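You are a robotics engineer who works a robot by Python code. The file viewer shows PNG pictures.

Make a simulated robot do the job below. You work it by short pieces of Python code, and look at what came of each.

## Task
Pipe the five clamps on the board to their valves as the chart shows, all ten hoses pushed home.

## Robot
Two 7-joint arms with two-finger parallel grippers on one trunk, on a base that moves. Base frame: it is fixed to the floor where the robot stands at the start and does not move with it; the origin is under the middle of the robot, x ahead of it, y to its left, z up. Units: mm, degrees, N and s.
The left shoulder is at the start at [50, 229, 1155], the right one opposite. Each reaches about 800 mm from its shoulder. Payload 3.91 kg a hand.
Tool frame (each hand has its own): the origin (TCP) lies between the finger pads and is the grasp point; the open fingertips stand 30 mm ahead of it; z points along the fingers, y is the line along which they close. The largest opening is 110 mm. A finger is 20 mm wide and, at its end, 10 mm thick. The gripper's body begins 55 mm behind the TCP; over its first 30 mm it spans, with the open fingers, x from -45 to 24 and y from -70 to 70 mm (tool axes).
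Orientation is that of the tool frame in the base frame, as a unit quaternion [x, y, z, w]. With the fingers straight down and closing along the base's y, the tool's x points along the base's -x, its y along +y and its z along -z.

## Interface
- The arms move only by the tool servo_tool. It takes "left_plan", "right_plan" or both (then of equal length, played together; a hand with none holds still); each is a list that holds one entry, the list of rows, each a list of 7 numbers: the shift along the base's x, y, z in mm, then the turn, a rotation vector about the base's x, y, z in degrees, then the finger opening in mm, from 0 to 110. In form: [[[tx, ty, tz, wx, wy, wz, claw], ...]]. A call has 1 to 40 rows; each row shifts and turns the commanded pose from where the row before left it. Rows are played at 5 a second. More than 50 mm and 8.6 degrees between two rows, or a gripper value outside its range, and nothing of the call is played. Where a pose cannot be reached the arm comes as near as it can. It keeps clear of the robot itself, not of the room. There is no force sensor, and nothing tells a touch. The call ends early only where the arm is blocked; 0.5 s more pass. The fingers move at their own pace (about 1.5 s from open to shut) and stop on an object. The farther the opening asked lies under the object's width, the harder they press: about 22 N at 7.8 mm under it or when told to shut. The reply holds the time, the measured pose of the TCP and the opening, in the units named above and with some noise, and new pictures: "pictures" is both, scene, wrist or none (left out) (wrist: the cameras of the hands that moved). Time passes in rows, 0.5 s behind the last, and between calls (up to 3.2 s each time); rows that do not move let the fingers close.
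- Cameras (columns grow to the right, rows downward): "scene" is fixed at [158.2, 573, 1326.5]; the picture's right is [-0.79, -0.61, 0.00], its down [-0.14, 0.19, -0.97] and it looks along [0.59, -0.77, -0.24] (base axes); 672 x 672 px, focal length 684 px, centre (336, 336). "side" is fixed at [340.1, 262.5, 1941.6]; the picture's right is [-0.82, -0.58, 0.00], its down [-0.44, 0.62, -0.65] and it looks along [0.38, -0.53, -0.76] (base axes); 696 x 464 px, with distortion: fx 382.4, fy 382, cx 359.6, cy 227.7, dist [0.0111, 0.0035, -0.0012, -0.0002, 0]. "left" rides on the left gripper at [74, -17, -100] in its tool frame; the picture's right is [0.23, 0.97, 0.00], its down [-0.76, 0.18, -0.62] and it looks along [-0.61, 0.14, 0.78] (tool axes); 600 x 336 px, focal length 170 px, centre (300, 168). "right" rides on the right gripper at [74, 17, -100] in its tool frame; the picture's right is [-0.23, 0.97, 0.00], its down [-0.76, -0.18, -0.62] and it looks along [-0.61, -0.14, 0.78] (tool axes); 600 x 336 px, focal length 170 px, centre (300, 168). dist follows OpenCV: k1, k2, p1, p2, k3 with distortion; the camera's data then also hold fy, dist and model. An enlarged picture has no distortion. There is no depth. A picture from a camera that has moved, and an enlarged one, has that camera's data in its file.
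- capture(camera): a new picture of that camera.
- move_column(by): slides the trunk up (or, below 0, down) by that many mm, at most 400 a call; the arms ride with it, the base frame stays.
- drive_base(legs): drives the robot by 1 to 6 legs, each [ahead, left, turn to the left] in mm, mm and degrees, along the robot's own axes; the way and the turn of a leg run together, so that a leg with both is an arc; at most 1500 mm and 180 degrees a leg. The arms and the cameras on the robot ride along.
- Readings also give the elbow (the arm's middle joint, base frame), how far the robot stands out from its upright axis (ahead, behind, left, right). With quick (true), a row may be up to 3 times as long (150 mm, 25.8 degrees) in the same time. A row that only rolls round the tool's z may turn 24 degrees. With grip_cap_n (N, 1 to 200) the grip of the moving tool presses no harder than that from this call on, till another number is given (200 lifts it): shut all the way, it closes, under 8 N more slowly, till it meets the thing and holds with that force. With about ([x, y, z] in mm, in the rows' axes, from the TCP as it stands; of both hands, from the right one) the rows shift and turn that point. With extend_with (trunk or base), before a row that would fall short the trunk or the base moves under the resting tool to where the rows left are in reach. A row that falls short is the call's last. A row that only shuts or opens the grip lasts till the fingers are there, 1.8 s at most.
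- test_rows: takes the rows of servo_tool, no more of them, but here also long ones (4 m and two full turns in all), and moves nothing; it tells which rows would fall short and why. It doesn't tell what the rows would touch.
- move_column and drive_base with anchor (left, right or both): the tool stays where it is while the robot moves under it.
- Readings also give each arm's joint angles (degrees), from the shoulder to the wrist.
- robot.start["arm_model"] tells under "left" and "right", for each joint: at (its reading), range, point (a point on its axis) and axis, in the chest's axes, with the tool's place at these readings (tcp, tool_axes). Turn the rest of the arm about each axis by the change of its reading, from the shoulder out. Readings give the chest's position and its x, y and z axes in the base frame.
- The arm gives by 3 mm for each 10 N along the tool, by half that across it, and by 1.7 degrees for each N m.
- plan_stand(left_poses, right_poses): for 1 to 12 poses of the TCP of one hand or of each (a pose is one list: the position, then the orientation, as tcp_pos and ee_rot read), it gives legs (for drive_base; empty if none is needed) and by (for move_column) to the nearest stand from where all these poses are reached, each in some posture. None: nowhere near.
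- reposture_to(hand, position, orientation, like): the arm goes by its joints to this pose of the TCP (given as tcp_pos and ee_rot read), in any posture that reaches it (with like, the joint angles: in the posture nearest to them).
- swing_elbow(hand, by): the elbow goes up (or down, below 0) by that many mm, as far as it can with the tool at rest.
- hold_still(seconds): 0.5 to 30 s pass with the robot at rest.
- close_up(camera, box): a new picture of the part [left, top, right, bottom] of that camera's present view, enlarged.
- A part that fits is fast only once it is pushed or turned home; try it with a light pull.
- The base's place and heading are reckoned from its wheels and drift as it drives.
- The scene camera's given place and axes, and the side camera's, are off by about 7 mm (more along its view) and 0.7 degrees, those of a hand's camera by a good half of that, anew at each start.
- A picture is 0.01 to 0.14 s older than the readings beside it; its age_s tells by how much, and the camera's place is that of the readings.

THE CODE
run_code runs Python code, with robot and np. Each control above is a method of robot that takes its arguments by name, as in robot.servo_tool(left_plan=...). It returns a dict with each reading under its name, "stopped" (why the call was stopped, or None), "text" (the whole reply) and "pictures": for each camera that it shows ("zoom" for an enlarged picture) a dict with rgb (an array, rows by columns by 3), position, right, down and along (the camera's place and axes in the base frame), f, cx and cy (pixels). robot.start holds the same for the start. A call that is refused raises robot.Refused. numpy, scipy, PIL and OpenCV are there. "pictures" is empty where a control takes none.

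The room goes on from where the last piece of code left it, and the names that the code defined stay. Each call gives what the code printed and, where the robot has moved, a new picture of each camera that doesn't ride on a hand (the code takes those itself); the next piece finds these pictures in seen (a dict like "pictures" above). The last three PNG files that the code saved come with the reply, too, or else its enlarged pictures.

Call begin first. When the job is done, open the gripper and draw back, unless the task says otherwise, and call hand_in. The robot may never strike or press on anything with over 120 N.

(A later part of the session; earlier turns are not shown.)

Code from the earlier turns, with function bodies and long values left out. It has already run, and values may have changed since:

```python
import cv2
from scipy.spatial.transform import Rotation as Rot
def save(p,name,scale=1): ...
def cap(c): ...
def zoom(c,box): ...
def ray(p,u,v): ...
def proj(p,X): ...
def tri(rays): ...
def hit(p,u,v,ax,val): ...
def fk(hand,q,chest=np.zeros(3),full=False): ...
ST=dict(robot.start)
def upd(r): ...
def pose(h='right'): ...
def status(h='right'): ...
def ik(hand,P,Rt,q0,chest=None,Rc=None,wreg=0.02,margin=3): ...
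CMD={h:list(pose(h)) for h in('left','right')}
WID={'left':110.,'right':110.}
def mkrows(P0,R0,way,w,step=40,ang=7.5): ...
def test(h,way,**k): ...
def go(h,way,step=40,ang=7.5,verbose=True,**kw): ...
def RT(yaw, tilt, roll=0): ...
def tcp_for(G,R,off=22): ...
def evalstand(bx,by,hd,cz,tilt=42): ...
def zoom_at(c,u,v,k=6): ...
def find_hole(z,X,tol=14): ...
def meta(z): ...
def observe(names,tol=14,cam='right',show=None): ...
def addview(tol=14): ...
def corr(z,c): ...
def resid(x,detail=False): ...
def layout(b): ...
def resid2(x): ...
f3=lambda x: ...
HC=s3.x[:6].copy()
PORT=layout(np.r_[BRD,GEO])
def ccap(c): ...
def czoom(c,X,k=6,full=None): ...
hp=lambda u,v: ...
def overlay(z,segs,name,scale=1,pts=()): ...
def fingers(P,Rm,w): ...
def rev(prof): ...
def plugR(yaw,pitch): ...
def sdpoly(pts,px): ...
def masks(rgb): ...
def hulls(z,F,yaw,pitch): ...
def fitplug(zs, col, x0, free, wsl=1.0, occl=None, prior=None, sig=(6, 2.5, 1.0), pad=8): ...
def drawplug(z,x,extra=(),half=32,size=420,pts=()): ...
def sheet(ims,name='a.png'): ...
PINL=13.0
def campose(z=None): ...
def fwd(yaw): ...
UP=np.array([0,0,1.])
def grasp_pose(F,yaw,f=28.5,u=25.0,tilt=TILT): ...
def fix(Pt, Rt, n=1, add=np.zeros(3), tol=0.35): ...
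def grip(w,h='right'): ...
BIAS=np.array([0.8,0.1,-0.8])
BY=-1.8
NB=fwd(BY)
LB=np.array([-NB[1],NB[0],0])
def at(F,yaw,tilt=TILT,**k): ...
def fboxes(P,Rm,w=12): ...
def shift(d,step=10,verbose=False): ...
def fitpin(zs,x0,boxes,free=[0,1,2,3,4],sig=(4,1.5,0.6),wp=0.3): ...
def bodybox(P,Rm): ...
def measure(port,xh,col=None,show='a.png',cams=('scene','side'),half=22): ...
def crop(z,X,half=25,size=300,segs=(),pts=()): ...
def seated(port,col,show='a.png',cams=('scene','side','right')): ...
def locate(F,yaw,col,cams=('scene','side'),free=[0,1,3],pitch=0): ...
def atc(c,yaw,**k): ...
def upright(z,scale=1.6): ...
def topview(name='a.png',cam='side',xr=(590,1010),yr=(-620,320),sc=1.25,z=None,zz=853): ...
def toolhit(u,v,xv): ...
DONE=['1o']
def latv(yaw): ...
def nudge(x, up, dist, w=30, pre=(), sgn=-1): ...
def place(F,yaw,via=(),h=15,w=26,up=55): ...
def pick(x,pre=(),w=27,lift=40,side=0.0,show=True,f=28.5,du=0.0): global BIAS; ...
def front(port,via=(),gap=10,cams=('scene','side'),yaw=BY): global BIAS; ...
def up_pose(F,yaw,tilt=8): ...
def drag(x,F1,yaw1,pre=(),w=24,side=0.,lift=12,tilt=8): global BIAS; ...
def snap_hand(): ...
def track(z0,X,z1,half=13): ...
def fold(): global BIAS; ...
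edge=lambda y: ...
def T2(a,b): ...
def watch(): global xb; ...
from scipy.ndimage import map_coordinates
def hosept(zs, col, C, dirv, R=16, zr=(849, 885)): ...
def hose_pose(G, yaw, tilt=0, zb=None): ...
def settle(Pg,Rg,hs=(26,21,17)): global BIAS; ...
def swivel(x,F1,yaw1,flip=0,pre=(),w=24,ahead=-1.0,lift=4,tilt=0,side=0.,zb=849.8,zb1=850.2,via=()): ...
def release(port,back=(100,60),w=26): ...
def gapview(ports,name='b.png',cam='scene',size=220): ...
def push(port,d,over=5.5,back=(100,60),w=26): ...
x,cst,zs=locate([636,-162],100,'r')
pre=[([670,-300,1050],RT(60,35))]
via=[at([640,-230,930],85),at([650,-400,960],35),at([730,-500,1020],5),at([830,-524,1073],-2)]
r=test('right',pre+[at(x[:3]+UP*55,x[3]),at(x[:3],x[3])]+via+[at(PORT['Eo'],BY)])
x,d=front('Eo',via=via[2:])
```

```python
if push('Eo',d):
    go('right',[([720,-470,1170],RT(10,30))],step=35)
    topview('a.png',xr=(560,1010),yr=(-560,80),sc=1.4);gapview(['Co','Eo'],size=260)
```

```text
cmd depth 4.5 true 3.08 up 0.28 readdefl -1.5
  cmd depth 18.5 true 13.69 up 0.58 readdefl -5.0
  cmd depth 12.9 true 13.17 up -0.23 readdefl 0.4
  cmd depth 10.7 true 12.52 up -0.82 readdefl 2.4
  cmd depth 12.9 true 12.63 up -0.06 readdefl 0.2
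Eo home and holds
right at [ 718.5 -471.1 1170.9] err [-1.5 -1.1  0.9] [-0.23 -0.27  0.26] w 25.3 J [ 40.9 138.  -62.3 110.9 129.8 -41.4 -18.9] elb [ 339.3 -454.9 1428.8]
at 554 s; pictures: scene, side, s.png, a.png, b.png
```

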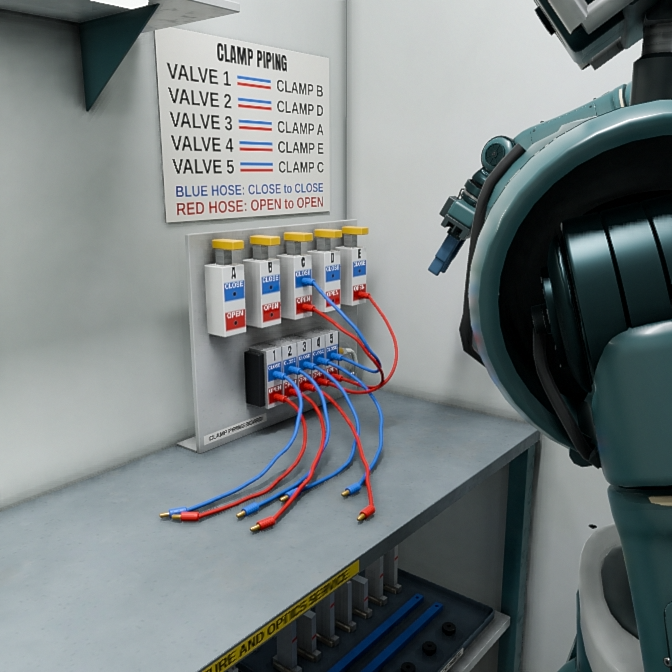

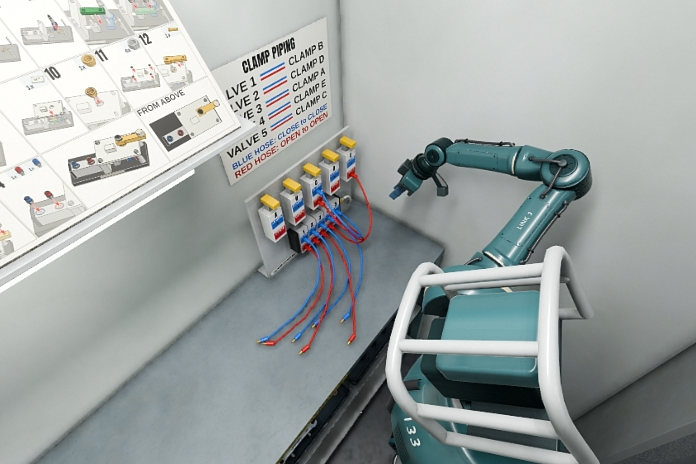

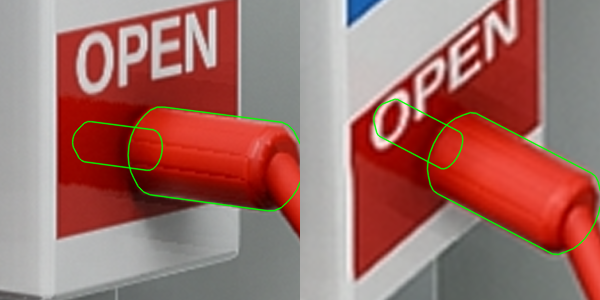

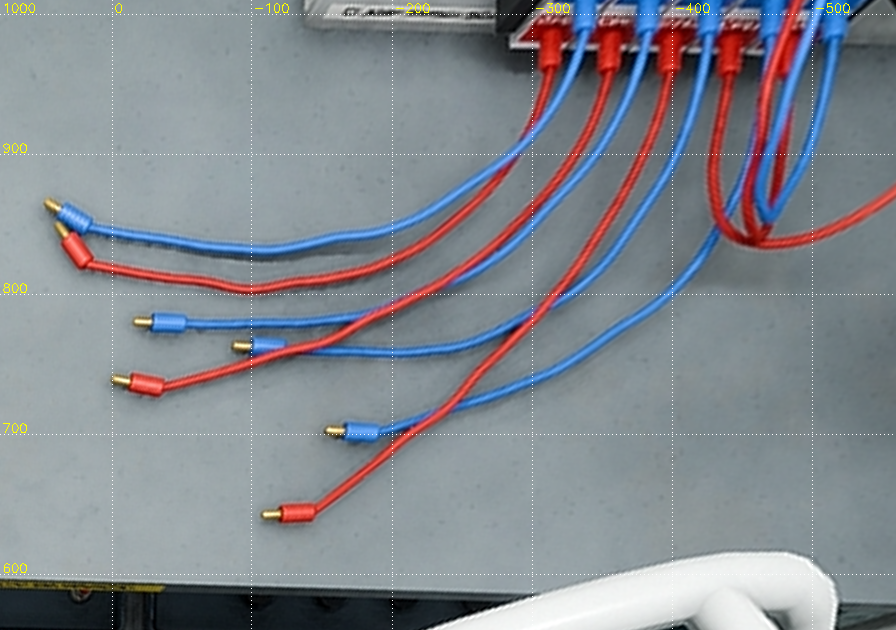

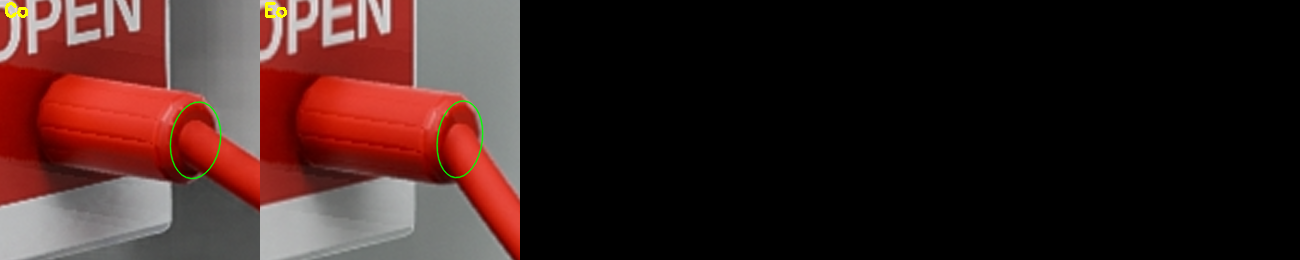

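```python
x,cst,zs=locate([644,-120],91,'r');print(x,cst);assert cst<120
pre=[([660,-280,1060],RT(55,35))]
via=[at([670,-130,930],78),at([760,-120,1000],40),at([850,-160,1060],10)]
r=test('right',pre+[at(x[:3]+UP*55,x[3]),at(x[:3],x[3])]+via+[at(PORT['Ao'],BY)]);assert 'every row' in r['text']
pick(x,pre=pre,lift=30,f=29.5,w=24);fold()
x,d=front('Ao',via=via);fold()
save(zoom('scene',[190,240,450,500]),'b.png')
```

```text
[ 643.16 -118.95  854.8    93.14    0.  ] 31.027499486132058
every row is in reach
right at [ 645.2 -148.2  910.1] err [ 0.42  0.2  -1.7 ] [ 0.08 -0.26  0.37] w 24.4 J [ 42.2  86.7 -83.  121.8 102.  -29.3 -59.7] elb [ 525.6 -480.2 1229.5]
bias [ 0.38 -0.54 -0.85] down err [ 0.52 -0.7   1.6 ]
width 11.4
right at [ 869.1 -185.3 1099.6] err [1.97 1.32 1.25] [-0.02  0.08  0.1 ] w 11.4 J [ 66.6  72.3 -63.7 114.7  51.4 -79.   64.1] elb [ 592.3 -435.4 1220.7]
tip gap 11.92 left -1.24 up -2.19 yaw -1.8 pitch -0.0 cost 0.5 F-TCP [ 28.27  -1.32 -26.5 ]
bias [1.43 0.26 0.9 ] F-trueTCP [ 26.85  -1.58 -27.39]
at 569 s; pictures: scene, side, p.png, a.png, b.png
```

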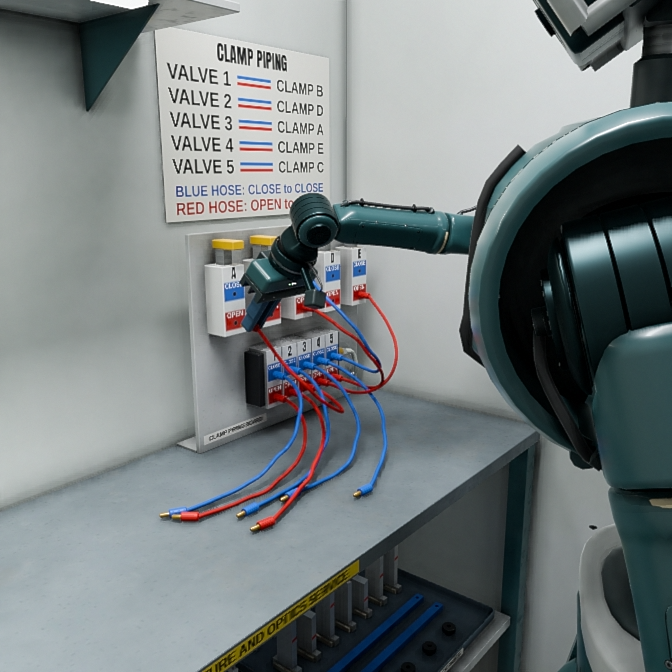

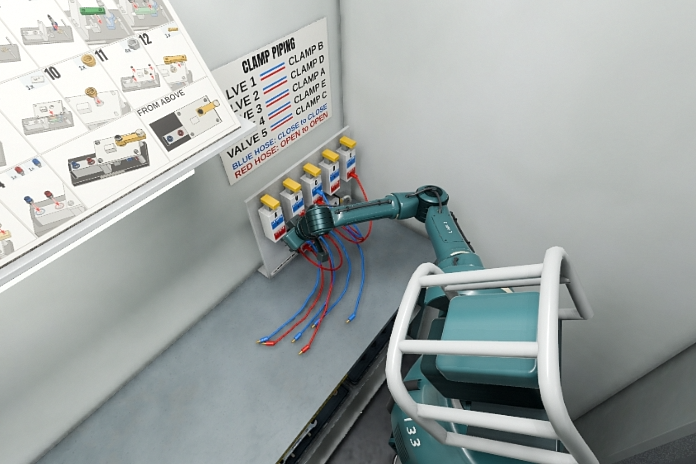

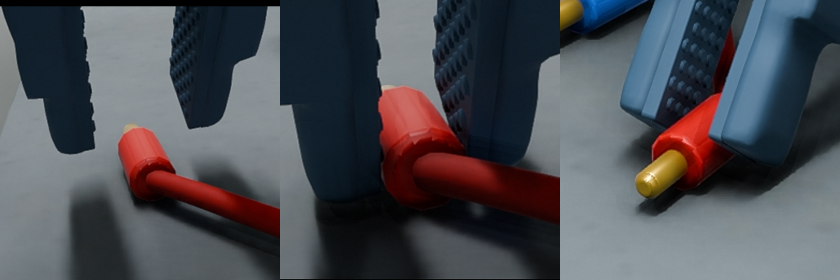

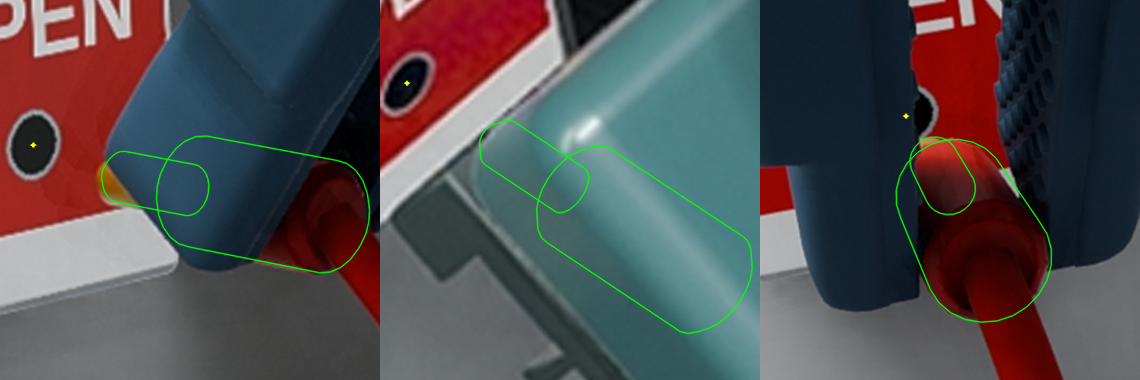

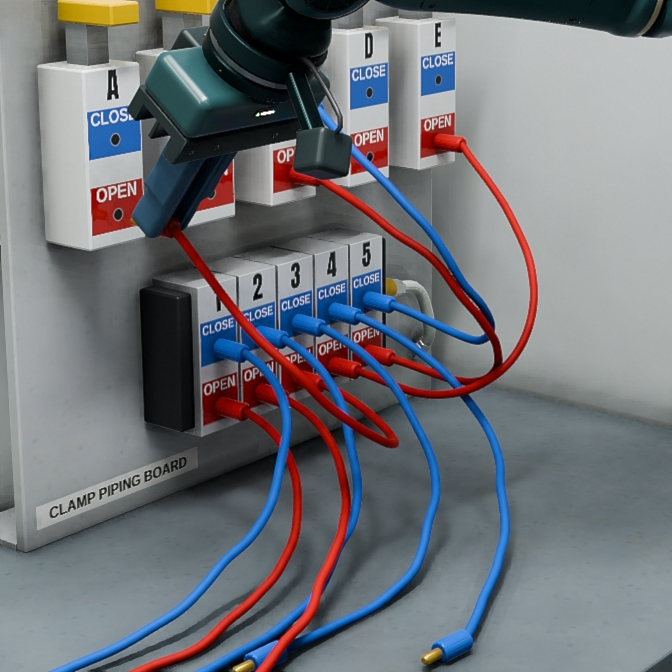

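```python
def true_tcp():
    return (pose()[0]+campose()[0])/2
def measure_turned(port,Fguess,dy=25,show='b.png'):
    P0,R0=CMD['right'][0].copy(),CMD['right'][1].copy()
    Rz=Rot.from_euler('z',dy,degrees=True).as_matrix();F1=Fguess-NB*4
    P1=F1+Rz@(P0-Fguess)
    go('right',[(P1,Rz@R0)],step=10,ang=4,verbose=False);upd(robot.hold_still(seconds=0.5))
    zs=[czoom(c,F1+fwd(BY+dy)*8) for c in('scene','side')]
    x,cst=fitpin(zs,np.r_[F1,BY+dy,0],fboxes(P1,Rz@R0)+[bodybox(P1,Rz@R0)])
    off=Rz.T@(x[:3]-P1);print('turned: F-cmd',off,x[3:],cst,'read-cmd',true_tcp()-P1)
    sheet([drawplug(z,x,half=22,size=300) for z in zs],show)
    go('right',[(P0,R0)],step=10,ang=4,verbose=False);upd(robot.hold_still(seconds=0.5));print('back: read-cmd',true_tcp()-P0)
    return off
off=measure_turned('Ao',x[:3].copy())
x,d=measure('Ao',np.r_[CMD['right'][0]+off,BY,0])
```

```text
turned: F-cmd [ 26.67   1.16 -26.37] [23.34  0.2 ] 3.432781244284397 read-cmd [-1.61  1.21 -0.85]
back: read-cmd [-0.55  0.25 -0.21]
tip gap 13.06 left 0.37 up -0.62 yaw -1.8 pitch 0.0 cost 0.9 F-TCP [ 25.75   0.07 -25.82]
at 573 s; pictures: scene, side, b.png, a.png
```

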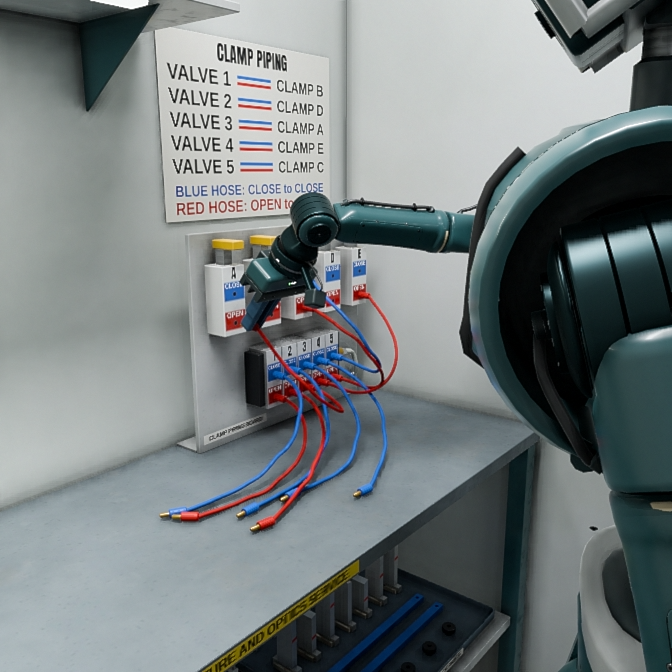

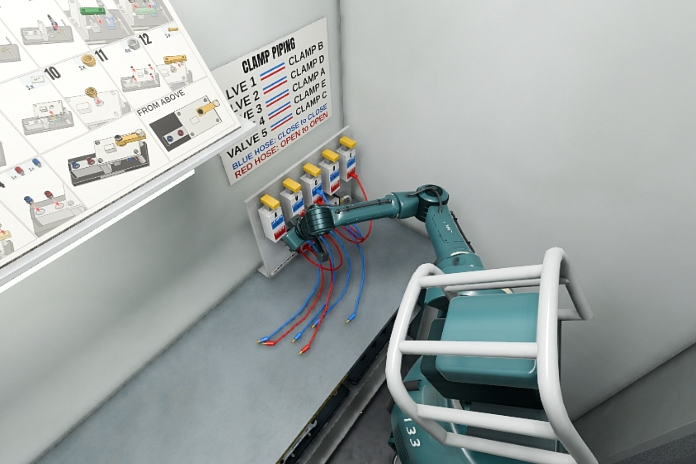

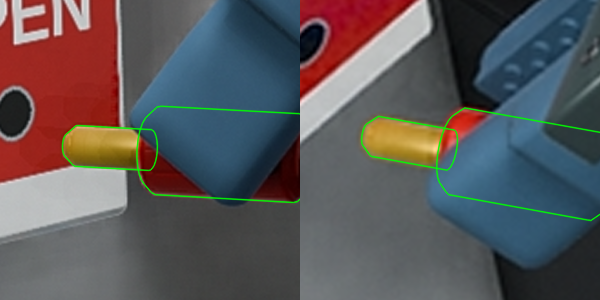

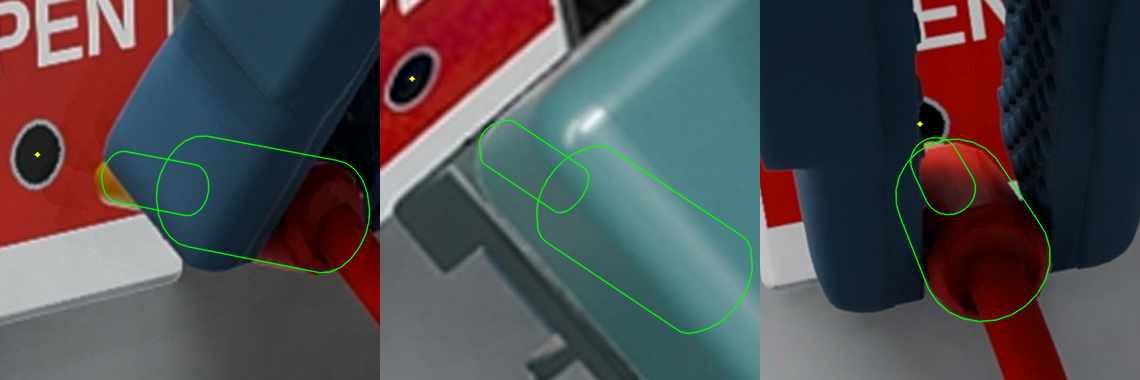

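```python
d=-NB*12.1+LB*0.1-UP*0.75
if push('Ao',d):
    go('right',[([760,-330,1190],RT(5,32)),([720,-470,1170],RT(10,30))],step=35)
    topview('a.png',xr=(560,1010),yr=(-560,80),sc=1.4);gapview(['Ao','Co'],size=220)
```

```text
cmd depth 4.5 true 3.45 up 0.73 readdefl -1.3
  cmd depth 18.5 true 15.16 up 1.08 readdefl -5.6
  cmd depth 14.4 true 14.92 up 0.73 readdefl -1.6
  cmd depth 12.2 true 14.40 up 0.49 readdefl 0.5
  cmd depth 14.4 true 14.52 up 0.56 readdefl -1.7
Ao home and holds
right at [ 718.5 -469.4 1169.7] err [-1.5  0.6 -0.3] [0.13 0.1  0.14] w 25.4 J [ 80.2 126.1 -71.4 110.8 101.1 -68.   -3.5] elb [ 327.4 -500.6 1290.4]
at 582 s; pictures: scene, side, s.png, a.png, b.png
```

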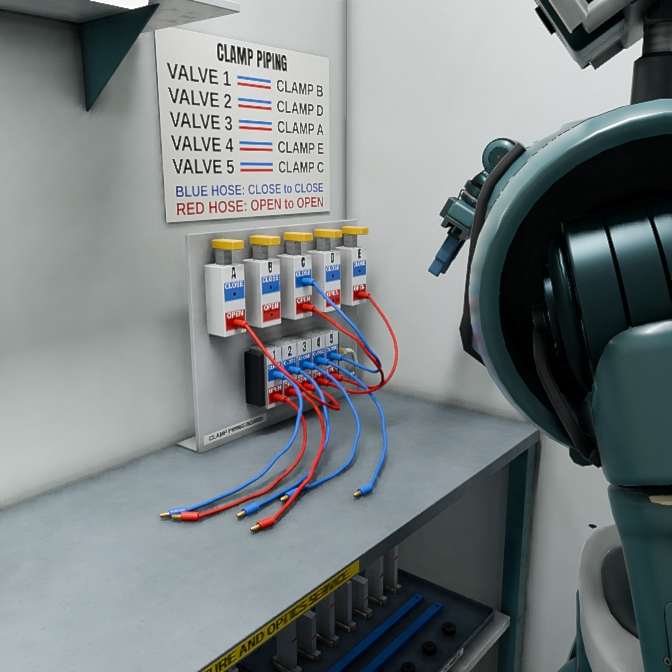

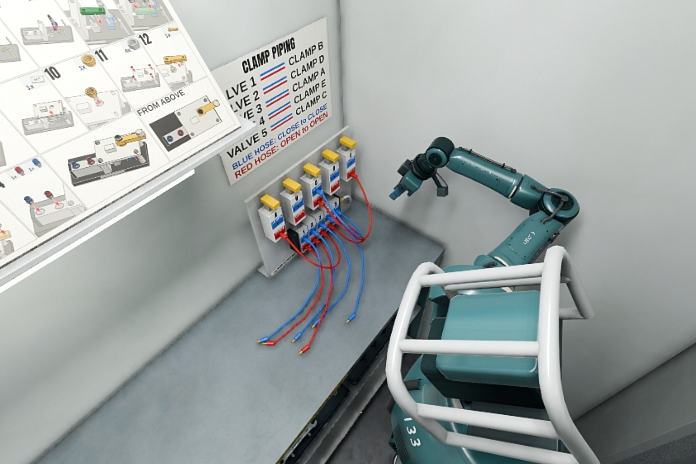

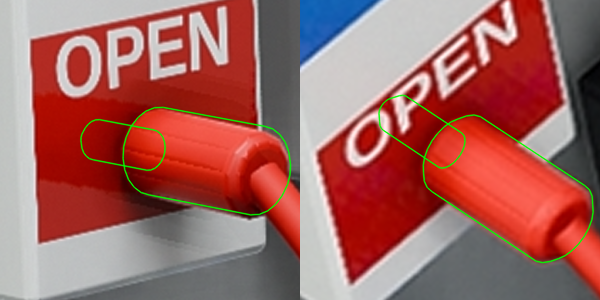

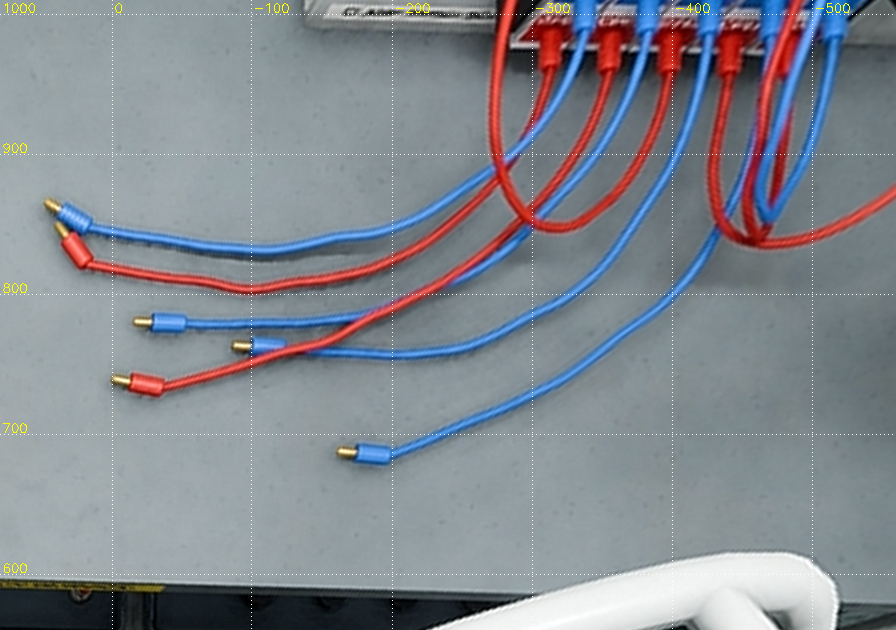

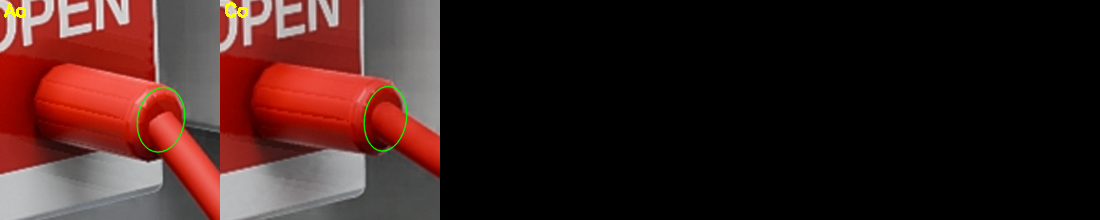

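```python
x,cst,zs=locate([686,-175],85,'b');print(x,cst);assert cst<120
pre=[([660,-300,1080],RT(55,35)),([670,-230,980],RT(80,38))]
via=[at([670,-240,920],75),at([670,-410,970],35),at([740,-510,1040],5),at([820,-530,1110],-2)]
r=test('right',pre+[at(x[:3]+UP*55,x[3]),at(x[:3],x[3])]+via+[at(PORT['Ec'],BY)]);assert 'every row' in r['text']
pick(x,pre=pre,lift=30,f=29.5,w=24);fold()
go('right',via,step=18,ang=5)
save(zoom('scene',[240,220,500,480]),'b.png')
```

```text
[ 686.88 -173.11  854.8    84.94    0.  ] 41.260233320733235
every row is in reach
right at [ 683.7 -202.1  912.1] err [-0.58  0.39  0.3 ] [-0.19 -0.23  0.27] w 23.6 J [  83.5   92.1 -123.4  114.9  116.3  -29.9  -71. ] elb [ 504.1 -487.6 1241.5]
bias [-1.52  0.07  0.12] down err [-1.18 -0.31  1.6 ]
width 11.7
right at [ 789.9 -529.2 1135.6] err [-1.62 -0.19  0.6 ] [-0.38 -0.17 -0.07] w 11.7 J [ 40.4 124.4 -65.   97.8 116.8 -31.3  -4.2] elb [ 392.9 -482.6 1382.6]
at 597 s; pictures: scene, side, p.png, b.png
```

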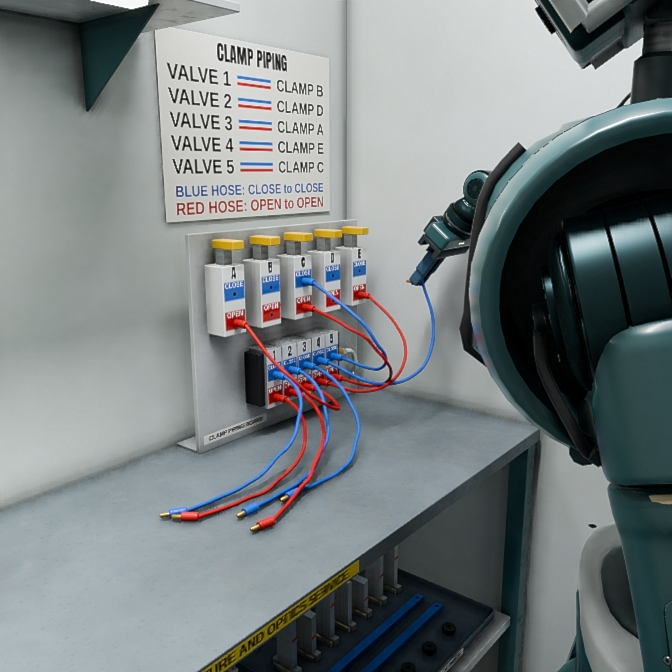

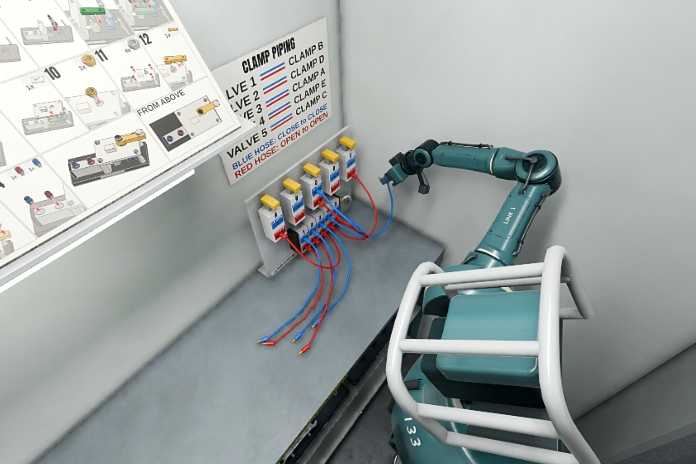

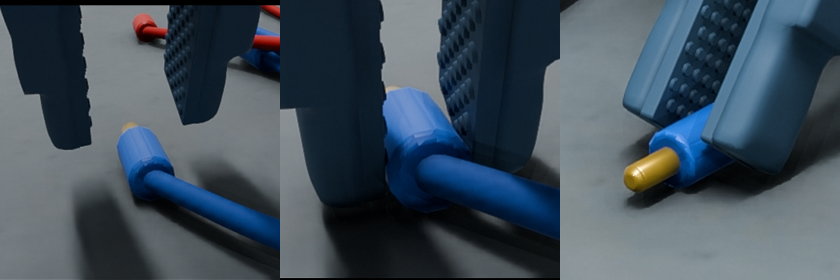

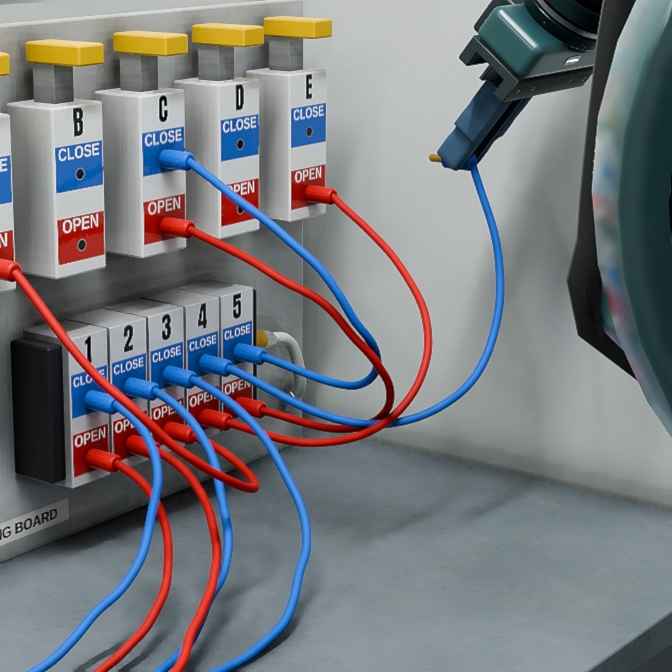

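```python
x,d=front('Ec');fold()
save(zoom('scene',[240,220,500,480]),'b.png')
```

```text
right at [ 858.9 -523.6 1146.5] err [ 1.57 -1.12  0.15] [-0.24 -0.06  0.38] w 11.7 J [ 32.2 113.  -49.2  84.8 111.5 -39.8  -1.1] elb [ 450.8 -486.8 1352.3]
tip gap 13.27 left 0.12 up -0.16 yaw -1.8 pitch 0.1 cost 1.1 F-TCP [ 26.77  -0.17 -25.78]
bias [ 1.24  0.02 -0.4 ] F-trueTCP [ 25.53  -0.18 -25.38]
at 601 s; pictures: scene, side, a.png, b.png
```

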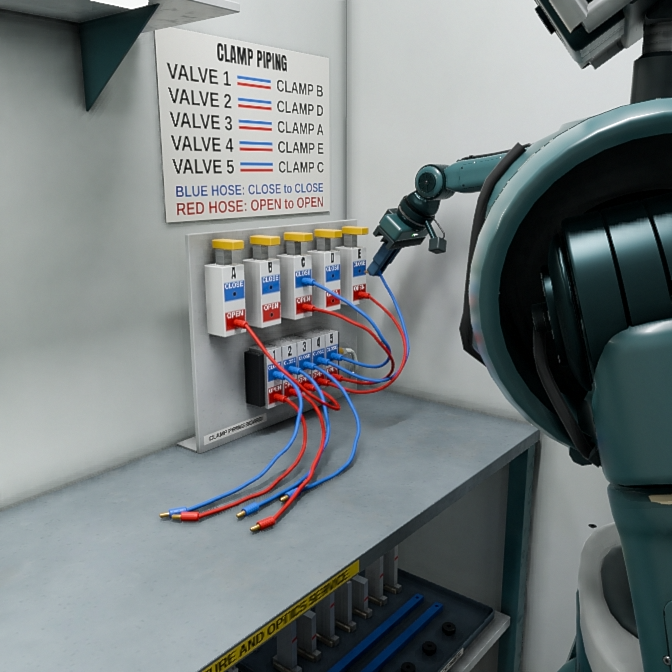

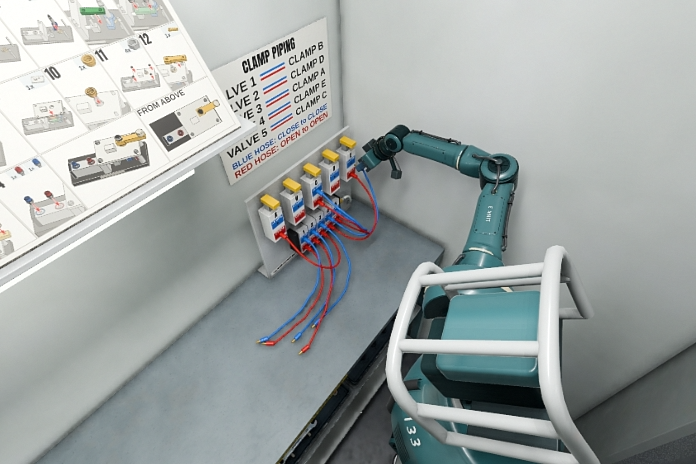

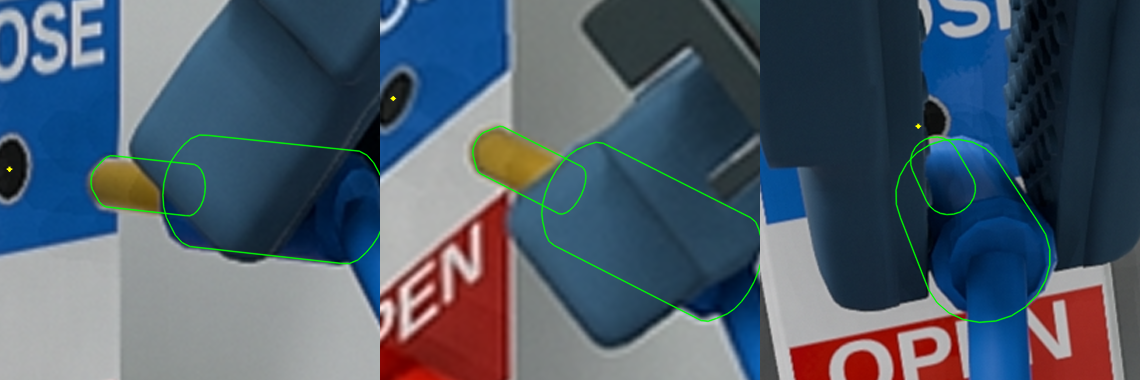

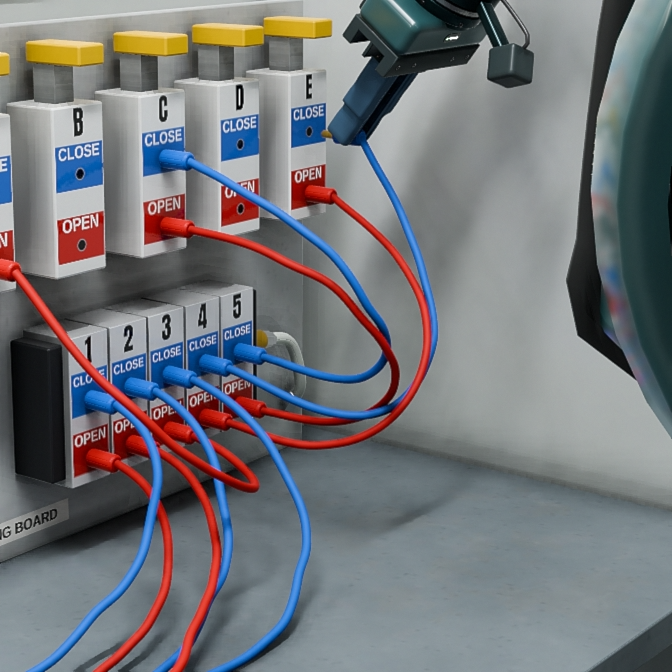

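```python
if push('Ec',d):
    go('right',[([720,-470,1190],RT(10,30))],step=35)
    topview('a.png',xr=(660,1010),yr=(-560,80),sc=1.4);gapview(['Cc','Ec','Eo','Co'],size=220)
```

```text
cmd depth 4.5 true 2.54 up 1.15 readdefl -2.8
  cmd depth 18.5 true 12.85 up 2.20 readdefl -6.5
  cmd depth 12.0 true 11.50 up 0.93 readdefl -0.5
  cmd depth 9.8 true 11.57 up 0.79 readdefl 1.1
  cmd depth 12.0 true 11.52 up 0.56 readdefl -1.1
Ec home and holds
right at [ 721.7 -469.7 1189.4] err [ 1.7  0.3 -0.6] [ 0.12 -0.13  0.24] w 26.9 J [ 50.8 134.4 -60.2 109.5 121.  -51.4 -12.1] elb [ 329.8 -473.8 1389.8]
at 610 s; pictures: scene, side, s.png, a.png, b.png
```

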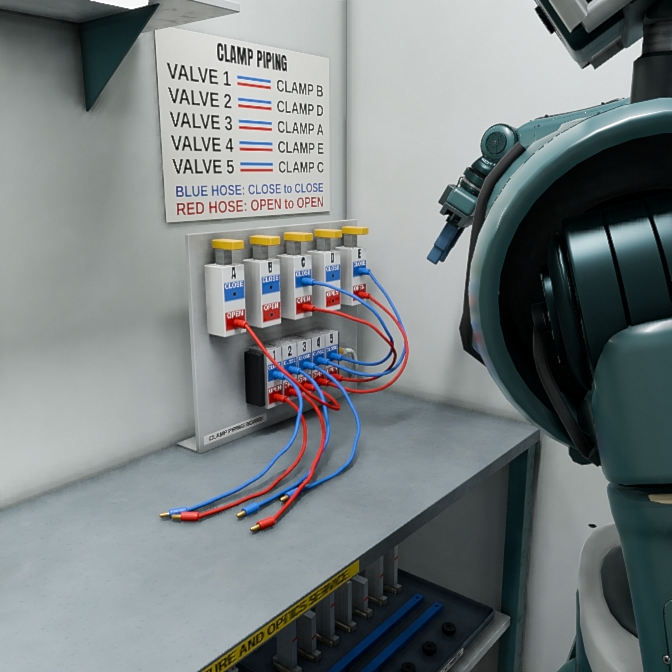

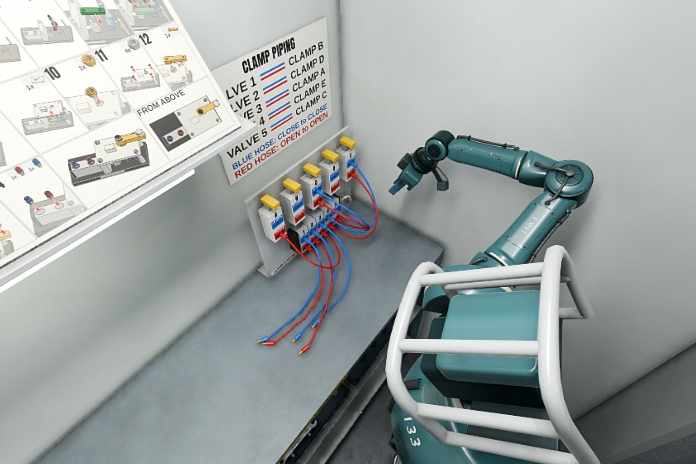

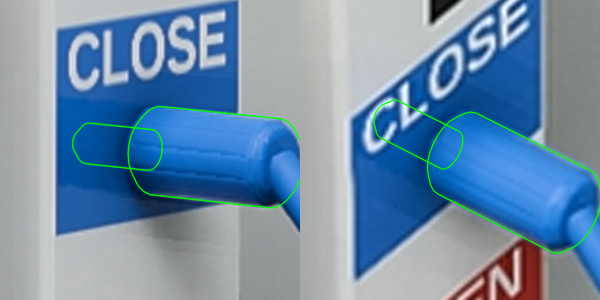

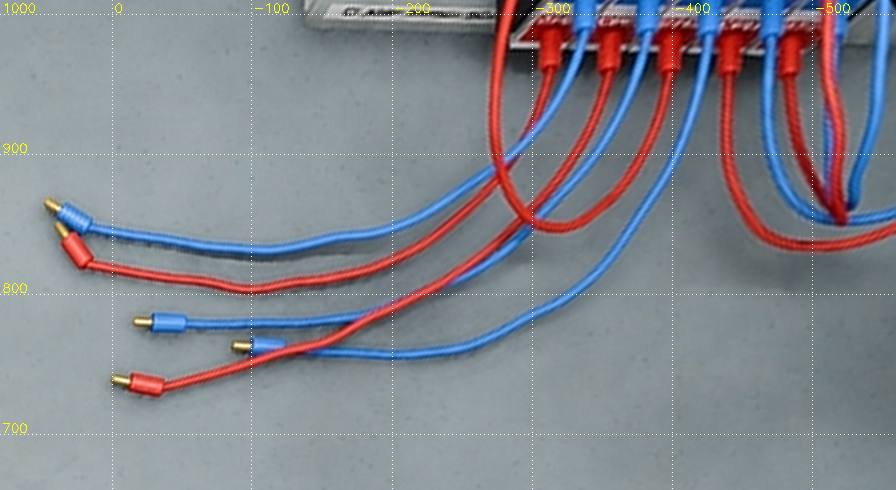

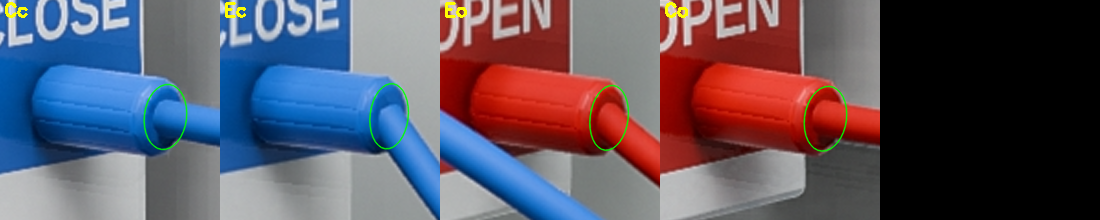

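```python
go('right',[([740,-400,1190],RT(-2,20))])
zr=corr(zoom('right',[150,20,450,188]),HC);zr['cam']='right'
save(cv2.resize(zr['rgb'][::-1,::-1].copy(),None,fx=1.5,fy=1.5,interpolation=cv2.INTER_CUBIC),'a.png')
zs=[czoom('scene',np.array([850,-430,1040.]),k=4),czoom('side',np.array([850,-430,1040.]),k=5),zr]
def slice_y(zs,col,y,xr=(740,925),zr_=(985,1135)):
    xs=np.arange(*xr,1.);zz=np.arange(*zr_,1.);A,Z=np.meshgrid(xs,zz);X=np.stack([A,np.full_like(A,y),Z],-1);sc=None
    for z in zs:
        m=(masks(z['rgb'])[col]>0.5).astype(np.uint8);dt=np.minimum(cv2.distanceTransform(m,cv2.DIST_L2,5)/(z['f']/((X[0,0]-z['position'])@z['along'])),2)
        uv=proj(z,X)-0.5;v=map_coordinates(dt,[uv[...,1],uv[...,0]],order=1);sc=v if sc is None else np.minimum(sc,v)
    n,lab,st,cen=cv2.connectedComponentsWithStats((sc>0.8).astype(np.uint8))
    return [(round(xr[0]+c[0]),round(zr_[0]+c[1]),int(s[4])) for c,s in zip(cen[1:],st[1:]) if s[4]>2]
for y in(-380,-400,-420,-441,-460,-480): print(y,'blue',slice_y(zs,'b',y),'red',slice_y(zs,'r',y))
```

```text
right at [ 740.5 -399.3 1190.8] err [0.5 0.7 0.8] [ 0.11 -0.17  0.04] w 26.9 J [ 30.  134.  -40.7 114.1 117.6 -55.1  18.1] elb [ 387.7 -446.7 1439.6]
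-380 blue [(875, 986, 68), (906, 989, 19), (917, 990, 27), (905, 995, 3), (901, 996, 3), (908, 998, 4), (792, 1067, 74)] red [(792, 1042, 29)]
-400 blue [(920, 992, 8), (781, 1032, 15), (760, 1056, 12)] red [(780, 1017, 29), (752, 1032, 12)]
-420 blue [(915, 990, 4), (920, 992, 5), (915, 994, 3), (795, 1000, 3)] red [(785, 993, 17), (764, 1026, 20)]
-441 blue [] red []
-460 blue [(792, 989, 22)] red [(783, 990, 28)]
-480 blue [] red [(799, 1003, 118)]
at 611 s; pictures: scene, side, a.png
```

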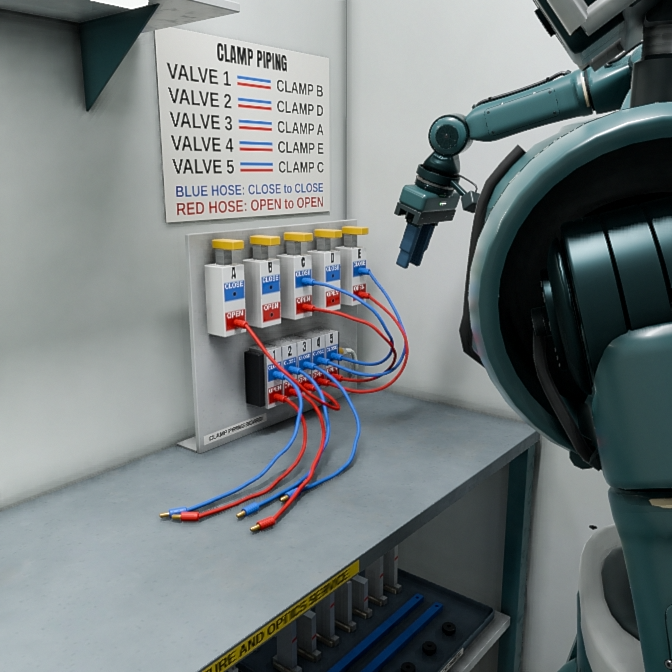

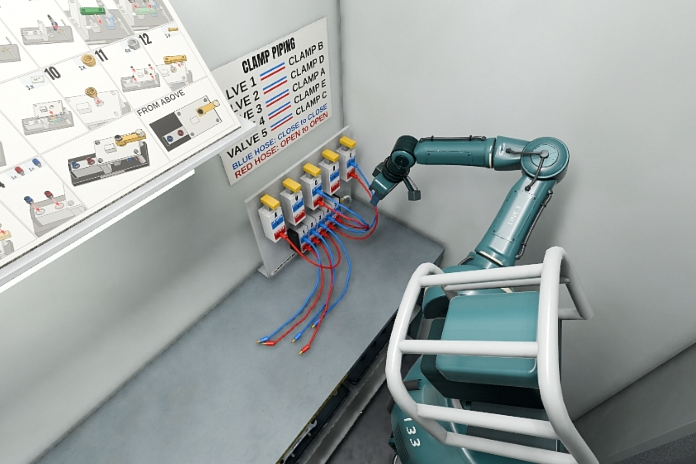

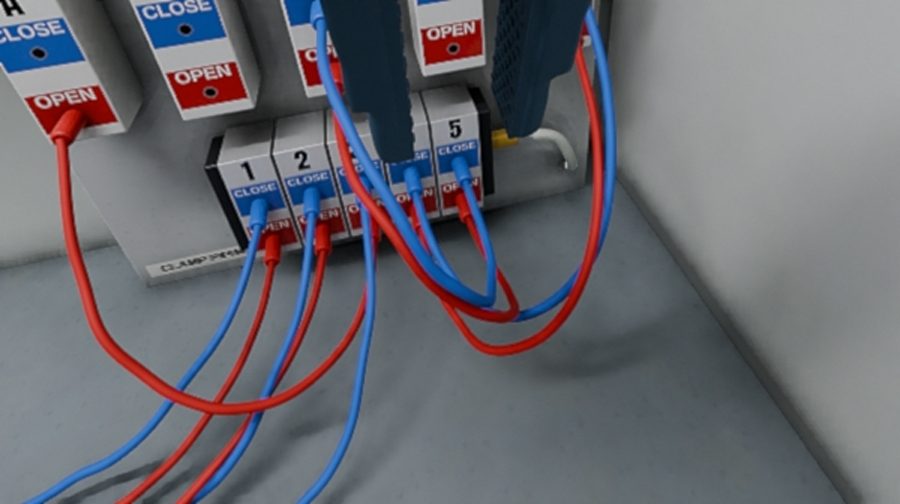

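```python
C=np.array([758,-175,853.]);zs=[czoom(c,C) for c in('scene','side')]
pts=[hosept(zs,'b',C-fwd(88)*s_,fwd(88),R=12)[0] for s_ in(-15,0,15)];print(pts)
print(hosept(zs,'r',C+[20,0,0],fwd(110),R=15))
G=pts[1]
Pg,Rg=hose_pose(G+[-1.5,0,0],-88,zb=849.0)
Pe,Re=hose_pose([705,-225],-75,zb=849.6)
way=[([700,-250,1150],RT(-30,10),16),([730,-180,1020],RT(-80,0)),(Pg+UP*55,Rg),(Pg+UP*32,Rg,None,15)]
r=test('right',way+[(Pg,Rg),(Pe,Re),(Pe+UP*80,Re)]);assert 'every row' in r['text']
go('right',way);settle(Pg,Rg)
go('right',[(Pg+UP*12,Rg),(Pg,Rg)],step=7)
r=upd(robot.servo_tool(right_plan=[[[0,0,0,0,0,0,0.]]],grip_cap_n=12));WID['right']=0.;print(ST['right_width'])
assert 3<ST['right_width']<7.5
go('right',[(Pg+UP*1,Rg),(Pe+UP*1,Re)],step=8)
save(zoom('scene',[220,400,400,560]),'b.png')
```

```text
[array([ 758.52, -160.01,  854.  ]), array([ 759.5 , -175.05,  852.5 ]), array([ 757.98, -190.01,  852.5 ])]
(array([ 774.24, -176.37,  876.5 ]), 4.7)
every row is in reach
right at [ 758.8 -174.7  911.4] err [0.8  0.35 0.4 ] [0.   0.   0.27] w 15.4 J [-61.1 138.6  14.3 105.9 104.7 -32.8 149.6] elb [ 662.  -310.9 1349.7]
bias [-0.2  -0.02  0.42]
right at [ 757.4 -175.6  884.8] err [-0.6  -0.55  5.8 ] [ 0.25 -0.56  0.11] w 15.4 J [-65.4 143.1  11.3 103.4 106.4 -25.8 150.1] elb [ 677.8 -287.8 1340.7]
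4.3
right at [ 708.5 -223.8  885.8] err [3.5 1.2 5.2] [ 0.13 -0.96  0.11] w 0.0 J [-60.1 132.4   5.2 114.1  83.8 -26.2 150.5] elb [ 646.7 -347.4 1343.8]
at 623 s; pictures: scene, side, b.png
```

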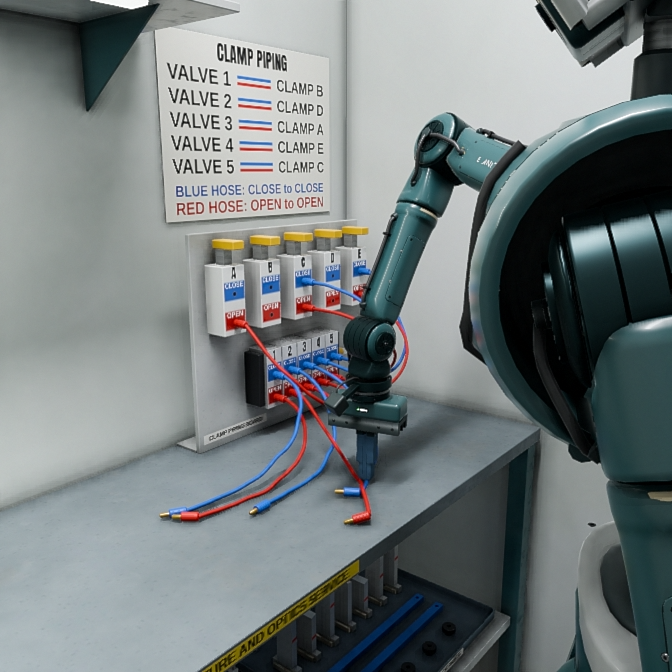

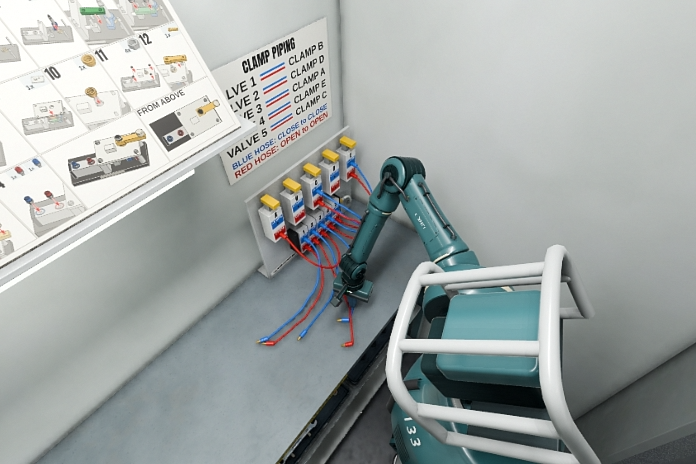

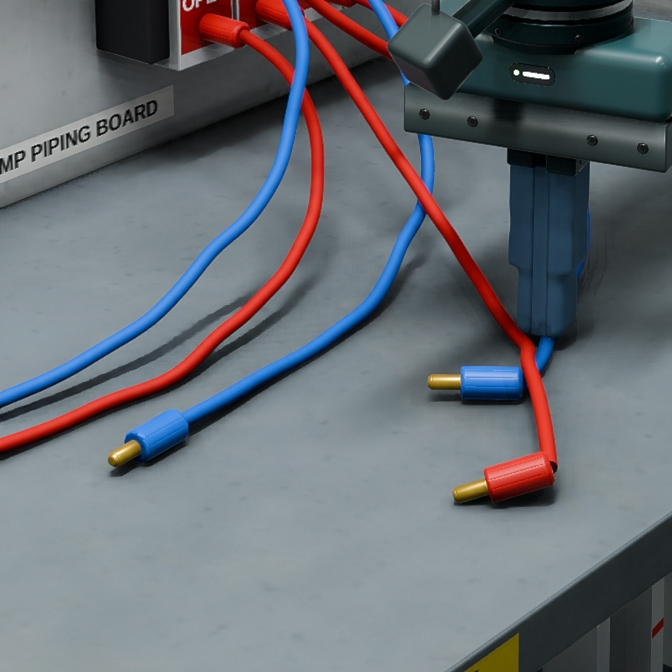

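```python
go('right',[(Pe+UP*30,Re,None,8)])
r=upd(robot.servo_tool(right_plan=[[[0,0,0,0,0,0,0.]]],grip_cap_n=200))
go('right',[(Pe+UP*110,Re,None,20),([680,-300,1090],RT(-20,15),24)])
r=upd(robot.swing_elbow(hand='right',by=-130));status()
go('right',[([700,-450,1160],RT(10,28))])
topview('a.png',xr=(560,1010),yr=(-560,80),sc=1.4);
```

```text
right at [ 704.2 -225.5  909.9] err [-0.8 -0.5  0.3] [-0.14 -0.18  0.11] w 0.0 J [-53.6 130.9   3.  117.2  88.5 -29.3 145.7] elb [ 638.1 -355.4 1362.3]
right at [ 678.7 -301.6 1088.9] err [-1.3 -1.6 -1.1] [0.07 0.06 0.15] w 23.9 J [ 13.  133.5 -34.  137.5  94.2 -44.7  73.8] elb [ 441.2 -428.4 1459.6]
right tcp [679.8, -301.9, 1088.0] q [0.172, 0.977, -0.022, 0.127] w 23.9 J [49.8, 111.5, -53.6, 137.3, 83.6, -74.0, 73.4] elb [428.7, -501.0, 1330.1] chest [263.1, -3.1, 1256.6] t 628.6
right at [ 701.1 -450.3 1158. ] err [ 1.1 -0.3 -2. ] [ 0.32 -0.1   0.13] w 23.9 J [ 67.  131.7 -68.  116.5 107.1 -59.   -2.8] elb [ 314.9 -488.4 1335.4]
at 630 s; pictures: scene, side, a.png
```

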